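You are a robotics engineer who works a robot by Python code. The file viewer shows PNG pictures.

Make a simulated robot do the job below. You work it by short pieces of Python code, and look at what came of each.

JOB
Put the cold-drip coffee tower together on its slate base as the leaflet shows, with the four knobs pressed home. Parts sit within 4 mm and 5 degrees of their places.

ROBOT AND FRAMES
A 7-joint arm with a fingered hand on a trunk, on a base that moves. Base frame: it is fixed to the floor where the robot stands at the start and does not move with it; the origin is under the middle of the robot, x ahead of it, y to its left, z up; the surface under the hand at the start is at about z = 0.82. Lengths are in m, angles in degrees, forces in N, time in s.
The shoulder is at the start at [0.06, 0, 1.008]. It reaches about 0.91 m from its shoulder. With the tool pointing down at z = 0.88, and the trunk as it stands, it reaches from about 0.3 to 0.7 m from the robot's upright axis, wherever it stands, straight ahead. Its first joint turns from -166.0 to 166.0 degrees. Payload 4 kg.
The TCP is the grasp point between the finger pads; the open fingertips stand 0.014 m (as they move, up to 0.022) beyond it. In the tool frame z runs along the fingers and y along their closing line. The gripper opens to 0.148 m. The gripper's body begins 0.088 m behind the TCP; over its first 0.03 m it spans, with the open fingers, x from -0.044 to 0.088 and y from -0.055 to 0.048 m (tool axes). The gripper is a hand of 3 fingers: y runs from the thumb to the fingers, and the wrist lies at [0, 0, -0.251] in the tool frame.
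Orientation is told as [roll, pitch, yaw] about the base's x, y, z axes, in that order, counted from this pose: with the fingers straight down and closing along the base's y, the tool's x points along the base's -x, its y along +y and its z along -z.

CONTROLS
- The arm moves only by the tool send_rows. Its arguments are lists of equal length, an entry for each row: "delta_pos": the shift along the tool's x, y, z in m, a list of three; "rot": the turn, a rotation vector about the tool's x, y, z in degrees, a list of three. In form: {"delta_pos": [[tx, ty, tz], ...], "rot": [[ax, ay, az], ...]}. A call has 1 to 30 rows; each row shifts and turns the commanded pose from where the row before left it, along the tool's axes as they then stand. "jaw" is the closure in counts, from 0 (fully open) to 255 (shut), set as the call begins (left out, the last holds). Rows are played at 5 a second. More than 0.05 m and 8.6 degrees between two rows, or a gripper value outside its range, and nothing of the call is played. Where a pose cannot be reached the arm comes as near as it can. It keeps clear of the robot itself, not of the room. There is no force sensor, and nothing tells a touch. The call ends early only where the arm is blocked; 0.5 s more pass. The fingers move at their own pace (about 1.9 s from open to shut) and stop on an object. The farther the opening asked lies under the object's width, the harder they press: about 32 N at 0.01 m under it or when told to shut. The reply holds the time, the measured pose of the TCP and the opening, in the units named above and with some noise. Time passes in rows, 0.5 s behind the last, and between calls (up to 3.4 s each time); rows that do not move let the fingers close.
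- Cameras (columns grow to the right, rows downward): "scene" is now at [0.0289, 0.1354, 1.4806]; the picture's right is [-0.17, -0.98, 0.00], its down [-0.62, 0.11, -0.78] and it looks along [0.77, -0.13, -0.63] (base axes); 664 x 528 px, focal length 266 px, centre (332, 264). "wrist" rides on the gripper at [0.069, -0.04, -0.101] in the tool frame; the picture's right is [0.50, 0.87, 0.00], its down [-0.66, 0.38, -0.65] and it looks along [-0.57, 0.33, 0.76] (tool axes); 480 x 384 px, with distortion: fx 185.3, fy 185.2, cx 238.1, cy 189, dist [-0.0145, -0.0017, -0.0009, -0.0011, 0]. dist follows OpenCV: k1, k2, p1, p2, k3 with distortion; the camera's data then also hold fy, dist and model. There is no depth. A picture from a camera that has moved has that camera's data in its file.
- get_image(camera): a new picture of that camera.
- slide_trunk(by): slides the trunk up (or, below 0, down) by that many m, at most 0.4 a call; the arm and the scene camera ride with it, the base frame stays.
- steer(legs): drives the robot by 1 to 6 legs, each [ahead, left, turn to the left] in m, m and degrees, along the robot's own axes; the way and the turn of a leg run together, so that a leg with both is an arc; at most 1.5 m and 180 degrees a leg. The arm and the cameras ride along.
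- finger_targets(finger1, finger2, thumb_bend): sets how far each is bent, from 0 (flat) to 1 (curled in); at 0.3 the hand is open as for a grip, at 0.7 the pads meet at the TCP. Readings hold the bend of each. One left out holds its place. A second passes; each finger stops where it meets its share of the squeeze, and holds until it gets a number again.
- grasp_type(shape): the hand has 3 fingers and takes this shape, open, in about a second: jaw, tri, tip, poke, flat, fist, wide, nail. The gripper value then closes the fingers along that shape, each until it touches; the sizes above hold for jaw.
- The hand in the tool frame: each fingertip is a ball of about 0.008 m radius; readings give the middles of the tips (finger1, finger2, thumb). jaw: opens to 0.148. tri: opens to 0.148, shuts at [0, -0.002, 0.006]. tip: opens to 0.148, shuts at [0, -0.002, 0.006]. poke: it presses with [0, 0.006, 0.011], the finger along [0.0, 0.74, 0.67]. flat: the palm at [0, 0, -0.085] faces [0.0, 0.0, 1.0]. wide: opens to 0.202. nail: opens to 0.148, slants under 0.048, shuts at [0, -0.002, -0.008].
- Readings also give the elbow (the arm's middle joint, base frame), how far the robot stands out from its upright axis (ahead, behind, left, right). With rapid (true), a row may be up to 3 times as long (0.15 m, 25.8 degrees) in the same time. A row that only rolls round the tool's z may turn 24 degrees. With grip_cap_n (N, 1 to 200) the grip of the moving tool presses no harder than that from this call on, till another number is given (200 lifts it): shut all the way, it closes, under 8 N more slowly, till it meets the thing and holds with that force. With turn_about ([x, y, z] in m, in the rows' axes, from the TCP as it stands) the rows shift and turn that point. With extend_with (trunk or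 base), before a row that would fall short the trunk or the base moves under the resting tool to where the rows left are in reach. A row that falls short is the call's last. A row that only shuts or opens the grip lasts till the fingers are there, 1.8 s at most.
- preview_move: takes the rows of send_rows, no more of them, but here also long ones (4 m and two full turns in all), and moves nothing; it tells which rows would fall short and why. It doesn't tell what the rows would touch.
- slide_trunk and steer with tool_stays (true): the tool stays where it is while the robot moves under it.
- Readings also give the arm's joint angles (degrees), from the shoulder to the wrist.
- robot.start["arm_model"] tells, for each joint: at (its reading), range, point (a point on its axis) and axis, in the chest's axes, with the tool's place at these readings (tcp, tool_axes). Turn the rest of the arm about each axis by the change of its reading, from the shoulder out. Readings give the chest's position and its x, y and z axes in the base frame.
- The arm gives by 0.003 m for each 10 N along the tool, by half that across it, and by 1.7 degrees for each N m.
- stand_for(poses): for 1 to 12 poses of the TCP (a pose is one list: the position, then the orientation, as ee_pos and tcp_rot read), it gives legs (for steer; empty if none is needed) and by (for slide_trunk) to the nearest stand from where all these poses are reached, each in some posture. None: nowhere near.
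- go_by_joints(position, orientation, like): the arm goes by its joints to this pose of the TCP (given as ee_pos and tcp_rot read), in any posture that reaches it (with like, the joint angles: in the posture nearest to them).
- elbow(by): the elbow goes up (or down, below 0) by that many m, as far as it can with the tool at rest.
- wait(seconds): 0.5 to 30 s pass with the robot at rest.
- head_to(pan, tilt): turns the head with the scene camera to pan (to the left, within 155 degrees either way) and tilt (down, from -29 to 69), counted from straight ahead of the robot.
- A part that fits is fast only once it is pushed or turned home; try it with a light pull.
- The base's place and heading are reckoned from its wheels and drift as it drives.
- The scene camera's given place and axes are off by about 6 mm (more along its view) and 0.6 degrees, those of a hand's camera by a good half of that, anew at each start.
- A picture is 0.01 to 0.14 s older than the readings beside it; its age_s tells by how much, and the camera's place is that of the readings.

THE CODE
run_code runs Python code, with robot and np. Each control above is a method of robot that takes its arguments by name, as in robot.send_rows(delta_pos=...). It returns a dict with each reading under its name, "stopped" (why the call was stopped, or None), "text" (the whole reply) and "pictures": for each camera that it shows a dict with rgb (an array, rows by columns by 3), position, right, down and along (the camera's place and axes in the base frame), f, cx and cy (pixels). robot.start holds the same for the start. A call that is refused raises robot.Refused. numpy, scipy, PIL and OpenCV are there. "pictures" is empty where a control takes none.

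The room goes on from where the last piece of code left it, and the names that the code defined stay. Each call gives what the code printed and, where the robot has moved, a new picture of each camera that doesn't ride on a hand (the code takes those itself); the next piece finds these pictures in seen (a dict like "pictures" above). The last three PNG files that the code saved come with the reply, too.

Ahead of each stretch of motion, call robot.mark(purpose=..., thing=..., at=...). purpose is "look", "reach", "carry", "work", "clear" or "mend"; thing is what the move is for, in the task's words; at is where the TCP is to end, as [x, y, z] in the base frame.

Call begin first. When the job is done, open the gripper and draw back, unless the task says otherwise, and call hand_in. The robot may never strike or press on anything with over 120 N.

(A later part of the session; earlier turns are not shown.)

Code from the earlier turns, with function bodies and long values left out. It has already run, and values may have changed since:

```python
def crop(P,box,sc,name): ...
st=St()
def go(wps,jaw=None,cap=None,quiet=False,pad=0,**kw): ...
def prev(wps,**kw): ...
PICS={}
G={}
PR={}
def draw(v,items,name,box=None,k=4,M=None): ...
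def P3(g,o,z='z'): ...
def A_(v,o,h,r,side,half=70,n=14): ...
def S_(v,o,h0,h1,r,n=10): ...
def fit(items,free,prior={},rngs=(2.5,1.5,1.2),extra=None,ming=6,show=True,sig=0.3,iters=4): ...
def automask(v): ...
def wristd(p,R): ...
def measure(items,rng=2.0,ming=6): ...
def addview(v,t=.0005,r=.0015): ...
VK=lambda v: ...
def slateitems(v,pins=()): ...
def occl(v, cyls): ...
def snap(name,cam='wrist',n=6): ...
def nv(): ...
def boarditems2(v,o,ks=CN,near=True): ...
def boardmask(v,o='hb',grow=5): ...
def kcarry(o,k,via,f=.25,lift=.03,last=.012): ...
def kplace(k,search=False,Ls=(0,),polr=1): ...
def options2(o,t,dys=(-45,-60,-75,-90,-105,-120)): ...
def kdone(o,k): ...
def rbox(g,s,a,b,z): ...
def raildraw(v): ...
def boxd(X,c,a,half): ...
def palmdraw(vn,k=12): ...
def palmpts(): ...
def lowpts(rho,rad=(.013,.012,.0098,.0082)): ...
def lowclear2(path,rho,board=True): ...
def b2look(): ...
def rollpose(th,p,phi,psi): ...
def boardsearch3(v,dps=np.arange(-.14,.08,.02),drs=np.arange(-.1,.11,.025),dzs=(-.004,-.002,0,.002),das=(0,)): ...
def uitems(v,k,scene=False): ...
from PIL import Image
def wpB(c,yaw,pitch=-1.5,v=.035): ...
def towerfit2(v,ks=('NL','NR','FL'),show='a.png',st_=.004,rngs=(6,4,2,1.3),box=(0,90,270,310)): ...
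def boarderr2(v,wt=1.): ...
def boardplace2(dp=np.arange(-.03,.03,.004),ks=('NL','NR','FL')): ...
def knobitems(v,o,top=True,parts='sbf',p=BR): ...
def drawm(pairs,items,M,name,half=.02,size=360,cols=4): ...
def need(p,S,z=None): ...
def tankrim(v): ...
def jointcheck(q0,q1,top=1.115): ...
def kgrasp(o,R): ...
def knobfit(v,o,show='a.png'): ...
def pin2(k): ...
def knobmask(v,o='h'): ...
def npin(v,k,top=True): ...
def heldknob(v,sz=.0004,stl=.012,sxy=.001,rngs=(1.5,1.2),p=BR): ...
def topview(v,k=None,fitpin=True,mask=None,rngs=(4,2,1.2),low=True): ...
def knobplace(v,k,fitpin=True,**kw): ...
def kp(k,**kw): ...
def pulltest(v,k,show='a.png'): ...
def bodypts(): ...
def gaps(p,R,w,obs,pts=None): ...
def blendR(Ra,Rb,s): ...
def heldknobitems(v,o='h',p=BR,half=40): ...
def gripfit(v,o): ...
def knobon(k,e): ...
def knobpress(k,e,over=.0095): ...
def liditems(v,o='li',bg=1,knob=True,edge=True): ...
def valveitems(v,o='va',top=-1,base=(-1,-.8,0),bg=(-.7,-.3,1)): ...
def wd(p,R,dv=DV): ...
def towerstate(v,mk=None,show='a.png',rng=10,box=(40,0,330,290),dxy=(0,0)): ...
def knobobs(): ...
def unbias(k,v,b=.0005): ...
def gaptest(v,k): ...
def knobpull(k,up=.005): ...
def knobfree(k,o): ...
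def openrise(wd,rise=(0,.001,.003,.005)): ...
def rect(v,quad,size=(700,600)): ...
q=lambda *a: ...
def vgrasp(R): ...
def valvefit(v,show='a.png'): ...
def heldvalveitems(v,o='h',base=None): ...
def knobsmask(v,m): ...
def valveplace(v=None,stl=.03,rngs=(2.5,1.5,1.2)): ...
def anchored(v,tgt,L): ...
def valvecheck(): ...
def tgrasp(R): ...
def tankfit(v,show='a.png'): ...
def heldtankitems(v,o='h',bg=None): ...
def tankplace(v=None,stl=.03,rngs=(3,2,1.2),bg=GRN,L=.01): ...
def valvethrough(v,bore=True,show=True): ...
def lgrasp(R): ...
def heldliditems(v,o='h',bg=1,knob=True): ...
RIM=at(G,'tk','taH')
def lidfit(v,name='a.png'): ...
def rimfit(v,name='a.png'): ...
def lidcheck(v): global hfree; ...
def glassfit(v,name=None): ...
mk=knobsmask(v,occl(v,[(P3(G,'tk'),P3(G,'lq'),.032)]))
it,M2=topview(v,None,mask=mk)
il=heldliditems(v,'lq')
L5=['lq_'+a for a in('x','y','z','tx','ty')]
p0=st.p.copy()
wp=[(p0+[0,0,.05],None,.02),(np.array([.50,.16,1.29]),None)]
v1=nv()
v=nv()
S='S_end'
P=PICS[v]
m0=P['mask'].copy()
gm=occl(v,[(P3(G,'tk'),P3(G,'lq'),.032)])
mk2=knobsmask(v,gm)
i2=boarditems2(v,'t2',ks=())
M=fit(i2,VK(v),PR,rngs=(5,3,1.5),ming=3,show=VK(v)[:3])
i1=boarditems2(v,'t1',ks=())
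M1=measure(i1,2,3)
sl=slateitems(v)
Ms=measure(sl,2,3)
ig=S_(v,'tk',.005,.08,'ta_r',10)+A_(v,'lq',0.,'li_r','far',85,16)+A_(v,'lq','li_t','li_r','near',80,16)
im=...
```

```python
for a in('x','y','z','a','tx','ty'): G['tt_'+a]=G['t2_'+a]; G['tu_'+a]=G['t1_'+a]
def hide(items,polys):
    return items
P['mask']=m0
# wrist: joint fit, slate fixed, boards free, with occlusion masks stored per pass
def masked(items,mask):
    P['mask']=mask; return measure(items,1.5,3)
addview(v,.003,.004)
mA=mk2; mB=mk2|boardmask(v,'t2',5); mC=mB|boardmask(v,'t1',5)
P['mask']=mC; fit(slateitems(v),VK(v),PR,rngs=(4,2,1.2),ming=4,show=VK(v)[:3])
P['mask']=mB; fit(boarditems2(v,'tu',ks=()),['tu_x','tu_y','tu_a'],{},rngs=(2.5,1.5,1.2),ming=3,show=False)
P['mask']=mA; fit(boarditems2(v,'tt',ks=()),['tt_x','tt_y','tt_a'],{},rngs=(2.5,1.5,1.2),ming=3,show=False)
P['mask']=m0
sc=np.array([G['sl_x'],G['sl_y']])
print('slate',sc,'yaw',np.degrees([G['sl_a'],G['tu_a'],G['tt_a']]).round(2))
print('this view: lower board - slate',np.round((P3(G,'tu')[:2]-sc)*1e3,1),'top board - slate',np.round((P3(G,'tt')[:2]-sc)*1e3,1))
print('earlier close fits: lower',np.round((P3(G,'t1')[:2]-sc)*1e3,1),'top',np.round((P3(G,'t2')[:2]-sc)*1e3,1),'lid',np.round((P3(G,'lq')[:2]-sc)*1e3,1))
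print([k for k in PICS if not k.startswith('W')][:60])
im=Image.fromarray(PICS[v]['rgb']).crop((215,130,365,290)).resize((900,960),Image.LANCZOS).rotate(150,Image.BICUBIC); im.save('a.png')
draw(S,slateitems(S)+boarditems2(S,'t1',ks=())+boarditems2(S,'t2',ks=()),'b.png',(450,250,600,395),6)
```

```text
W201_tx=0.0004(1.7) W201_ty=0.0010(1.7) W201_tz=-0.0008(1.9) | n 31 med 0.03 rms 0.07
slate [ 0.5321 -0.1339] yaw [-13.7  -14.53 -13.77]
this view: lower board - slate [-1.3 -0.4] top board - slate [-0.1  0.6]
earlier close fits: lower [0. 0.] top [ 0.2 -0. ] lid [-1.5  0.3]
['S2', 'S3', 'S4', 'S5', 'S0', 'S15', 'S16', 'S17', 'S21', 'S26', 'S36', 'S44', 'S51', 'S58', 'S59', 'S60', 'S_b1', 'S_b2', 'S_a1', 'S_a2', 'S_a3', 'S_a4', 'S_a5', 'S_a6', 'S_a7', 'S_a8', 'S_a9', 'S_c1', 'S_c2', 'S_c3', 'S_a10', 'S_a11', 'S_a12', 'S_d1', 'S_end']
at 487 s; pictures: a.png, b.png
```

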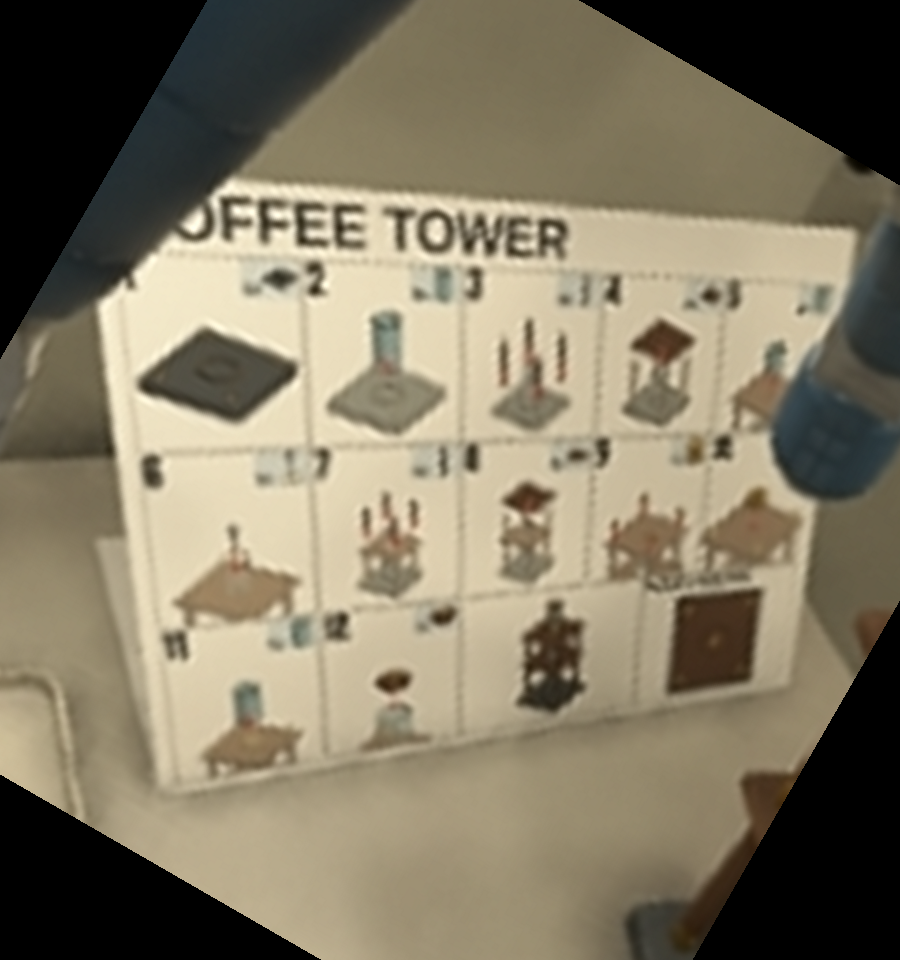

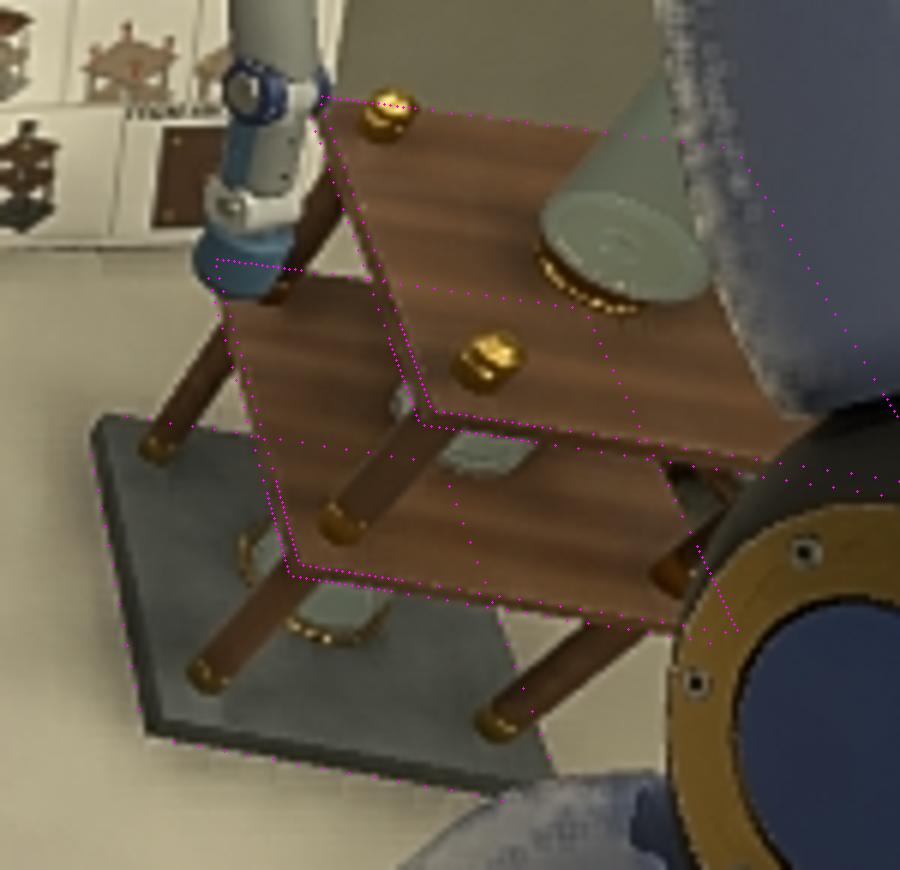

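Request:
hand_in()

```text
Handed in.
```

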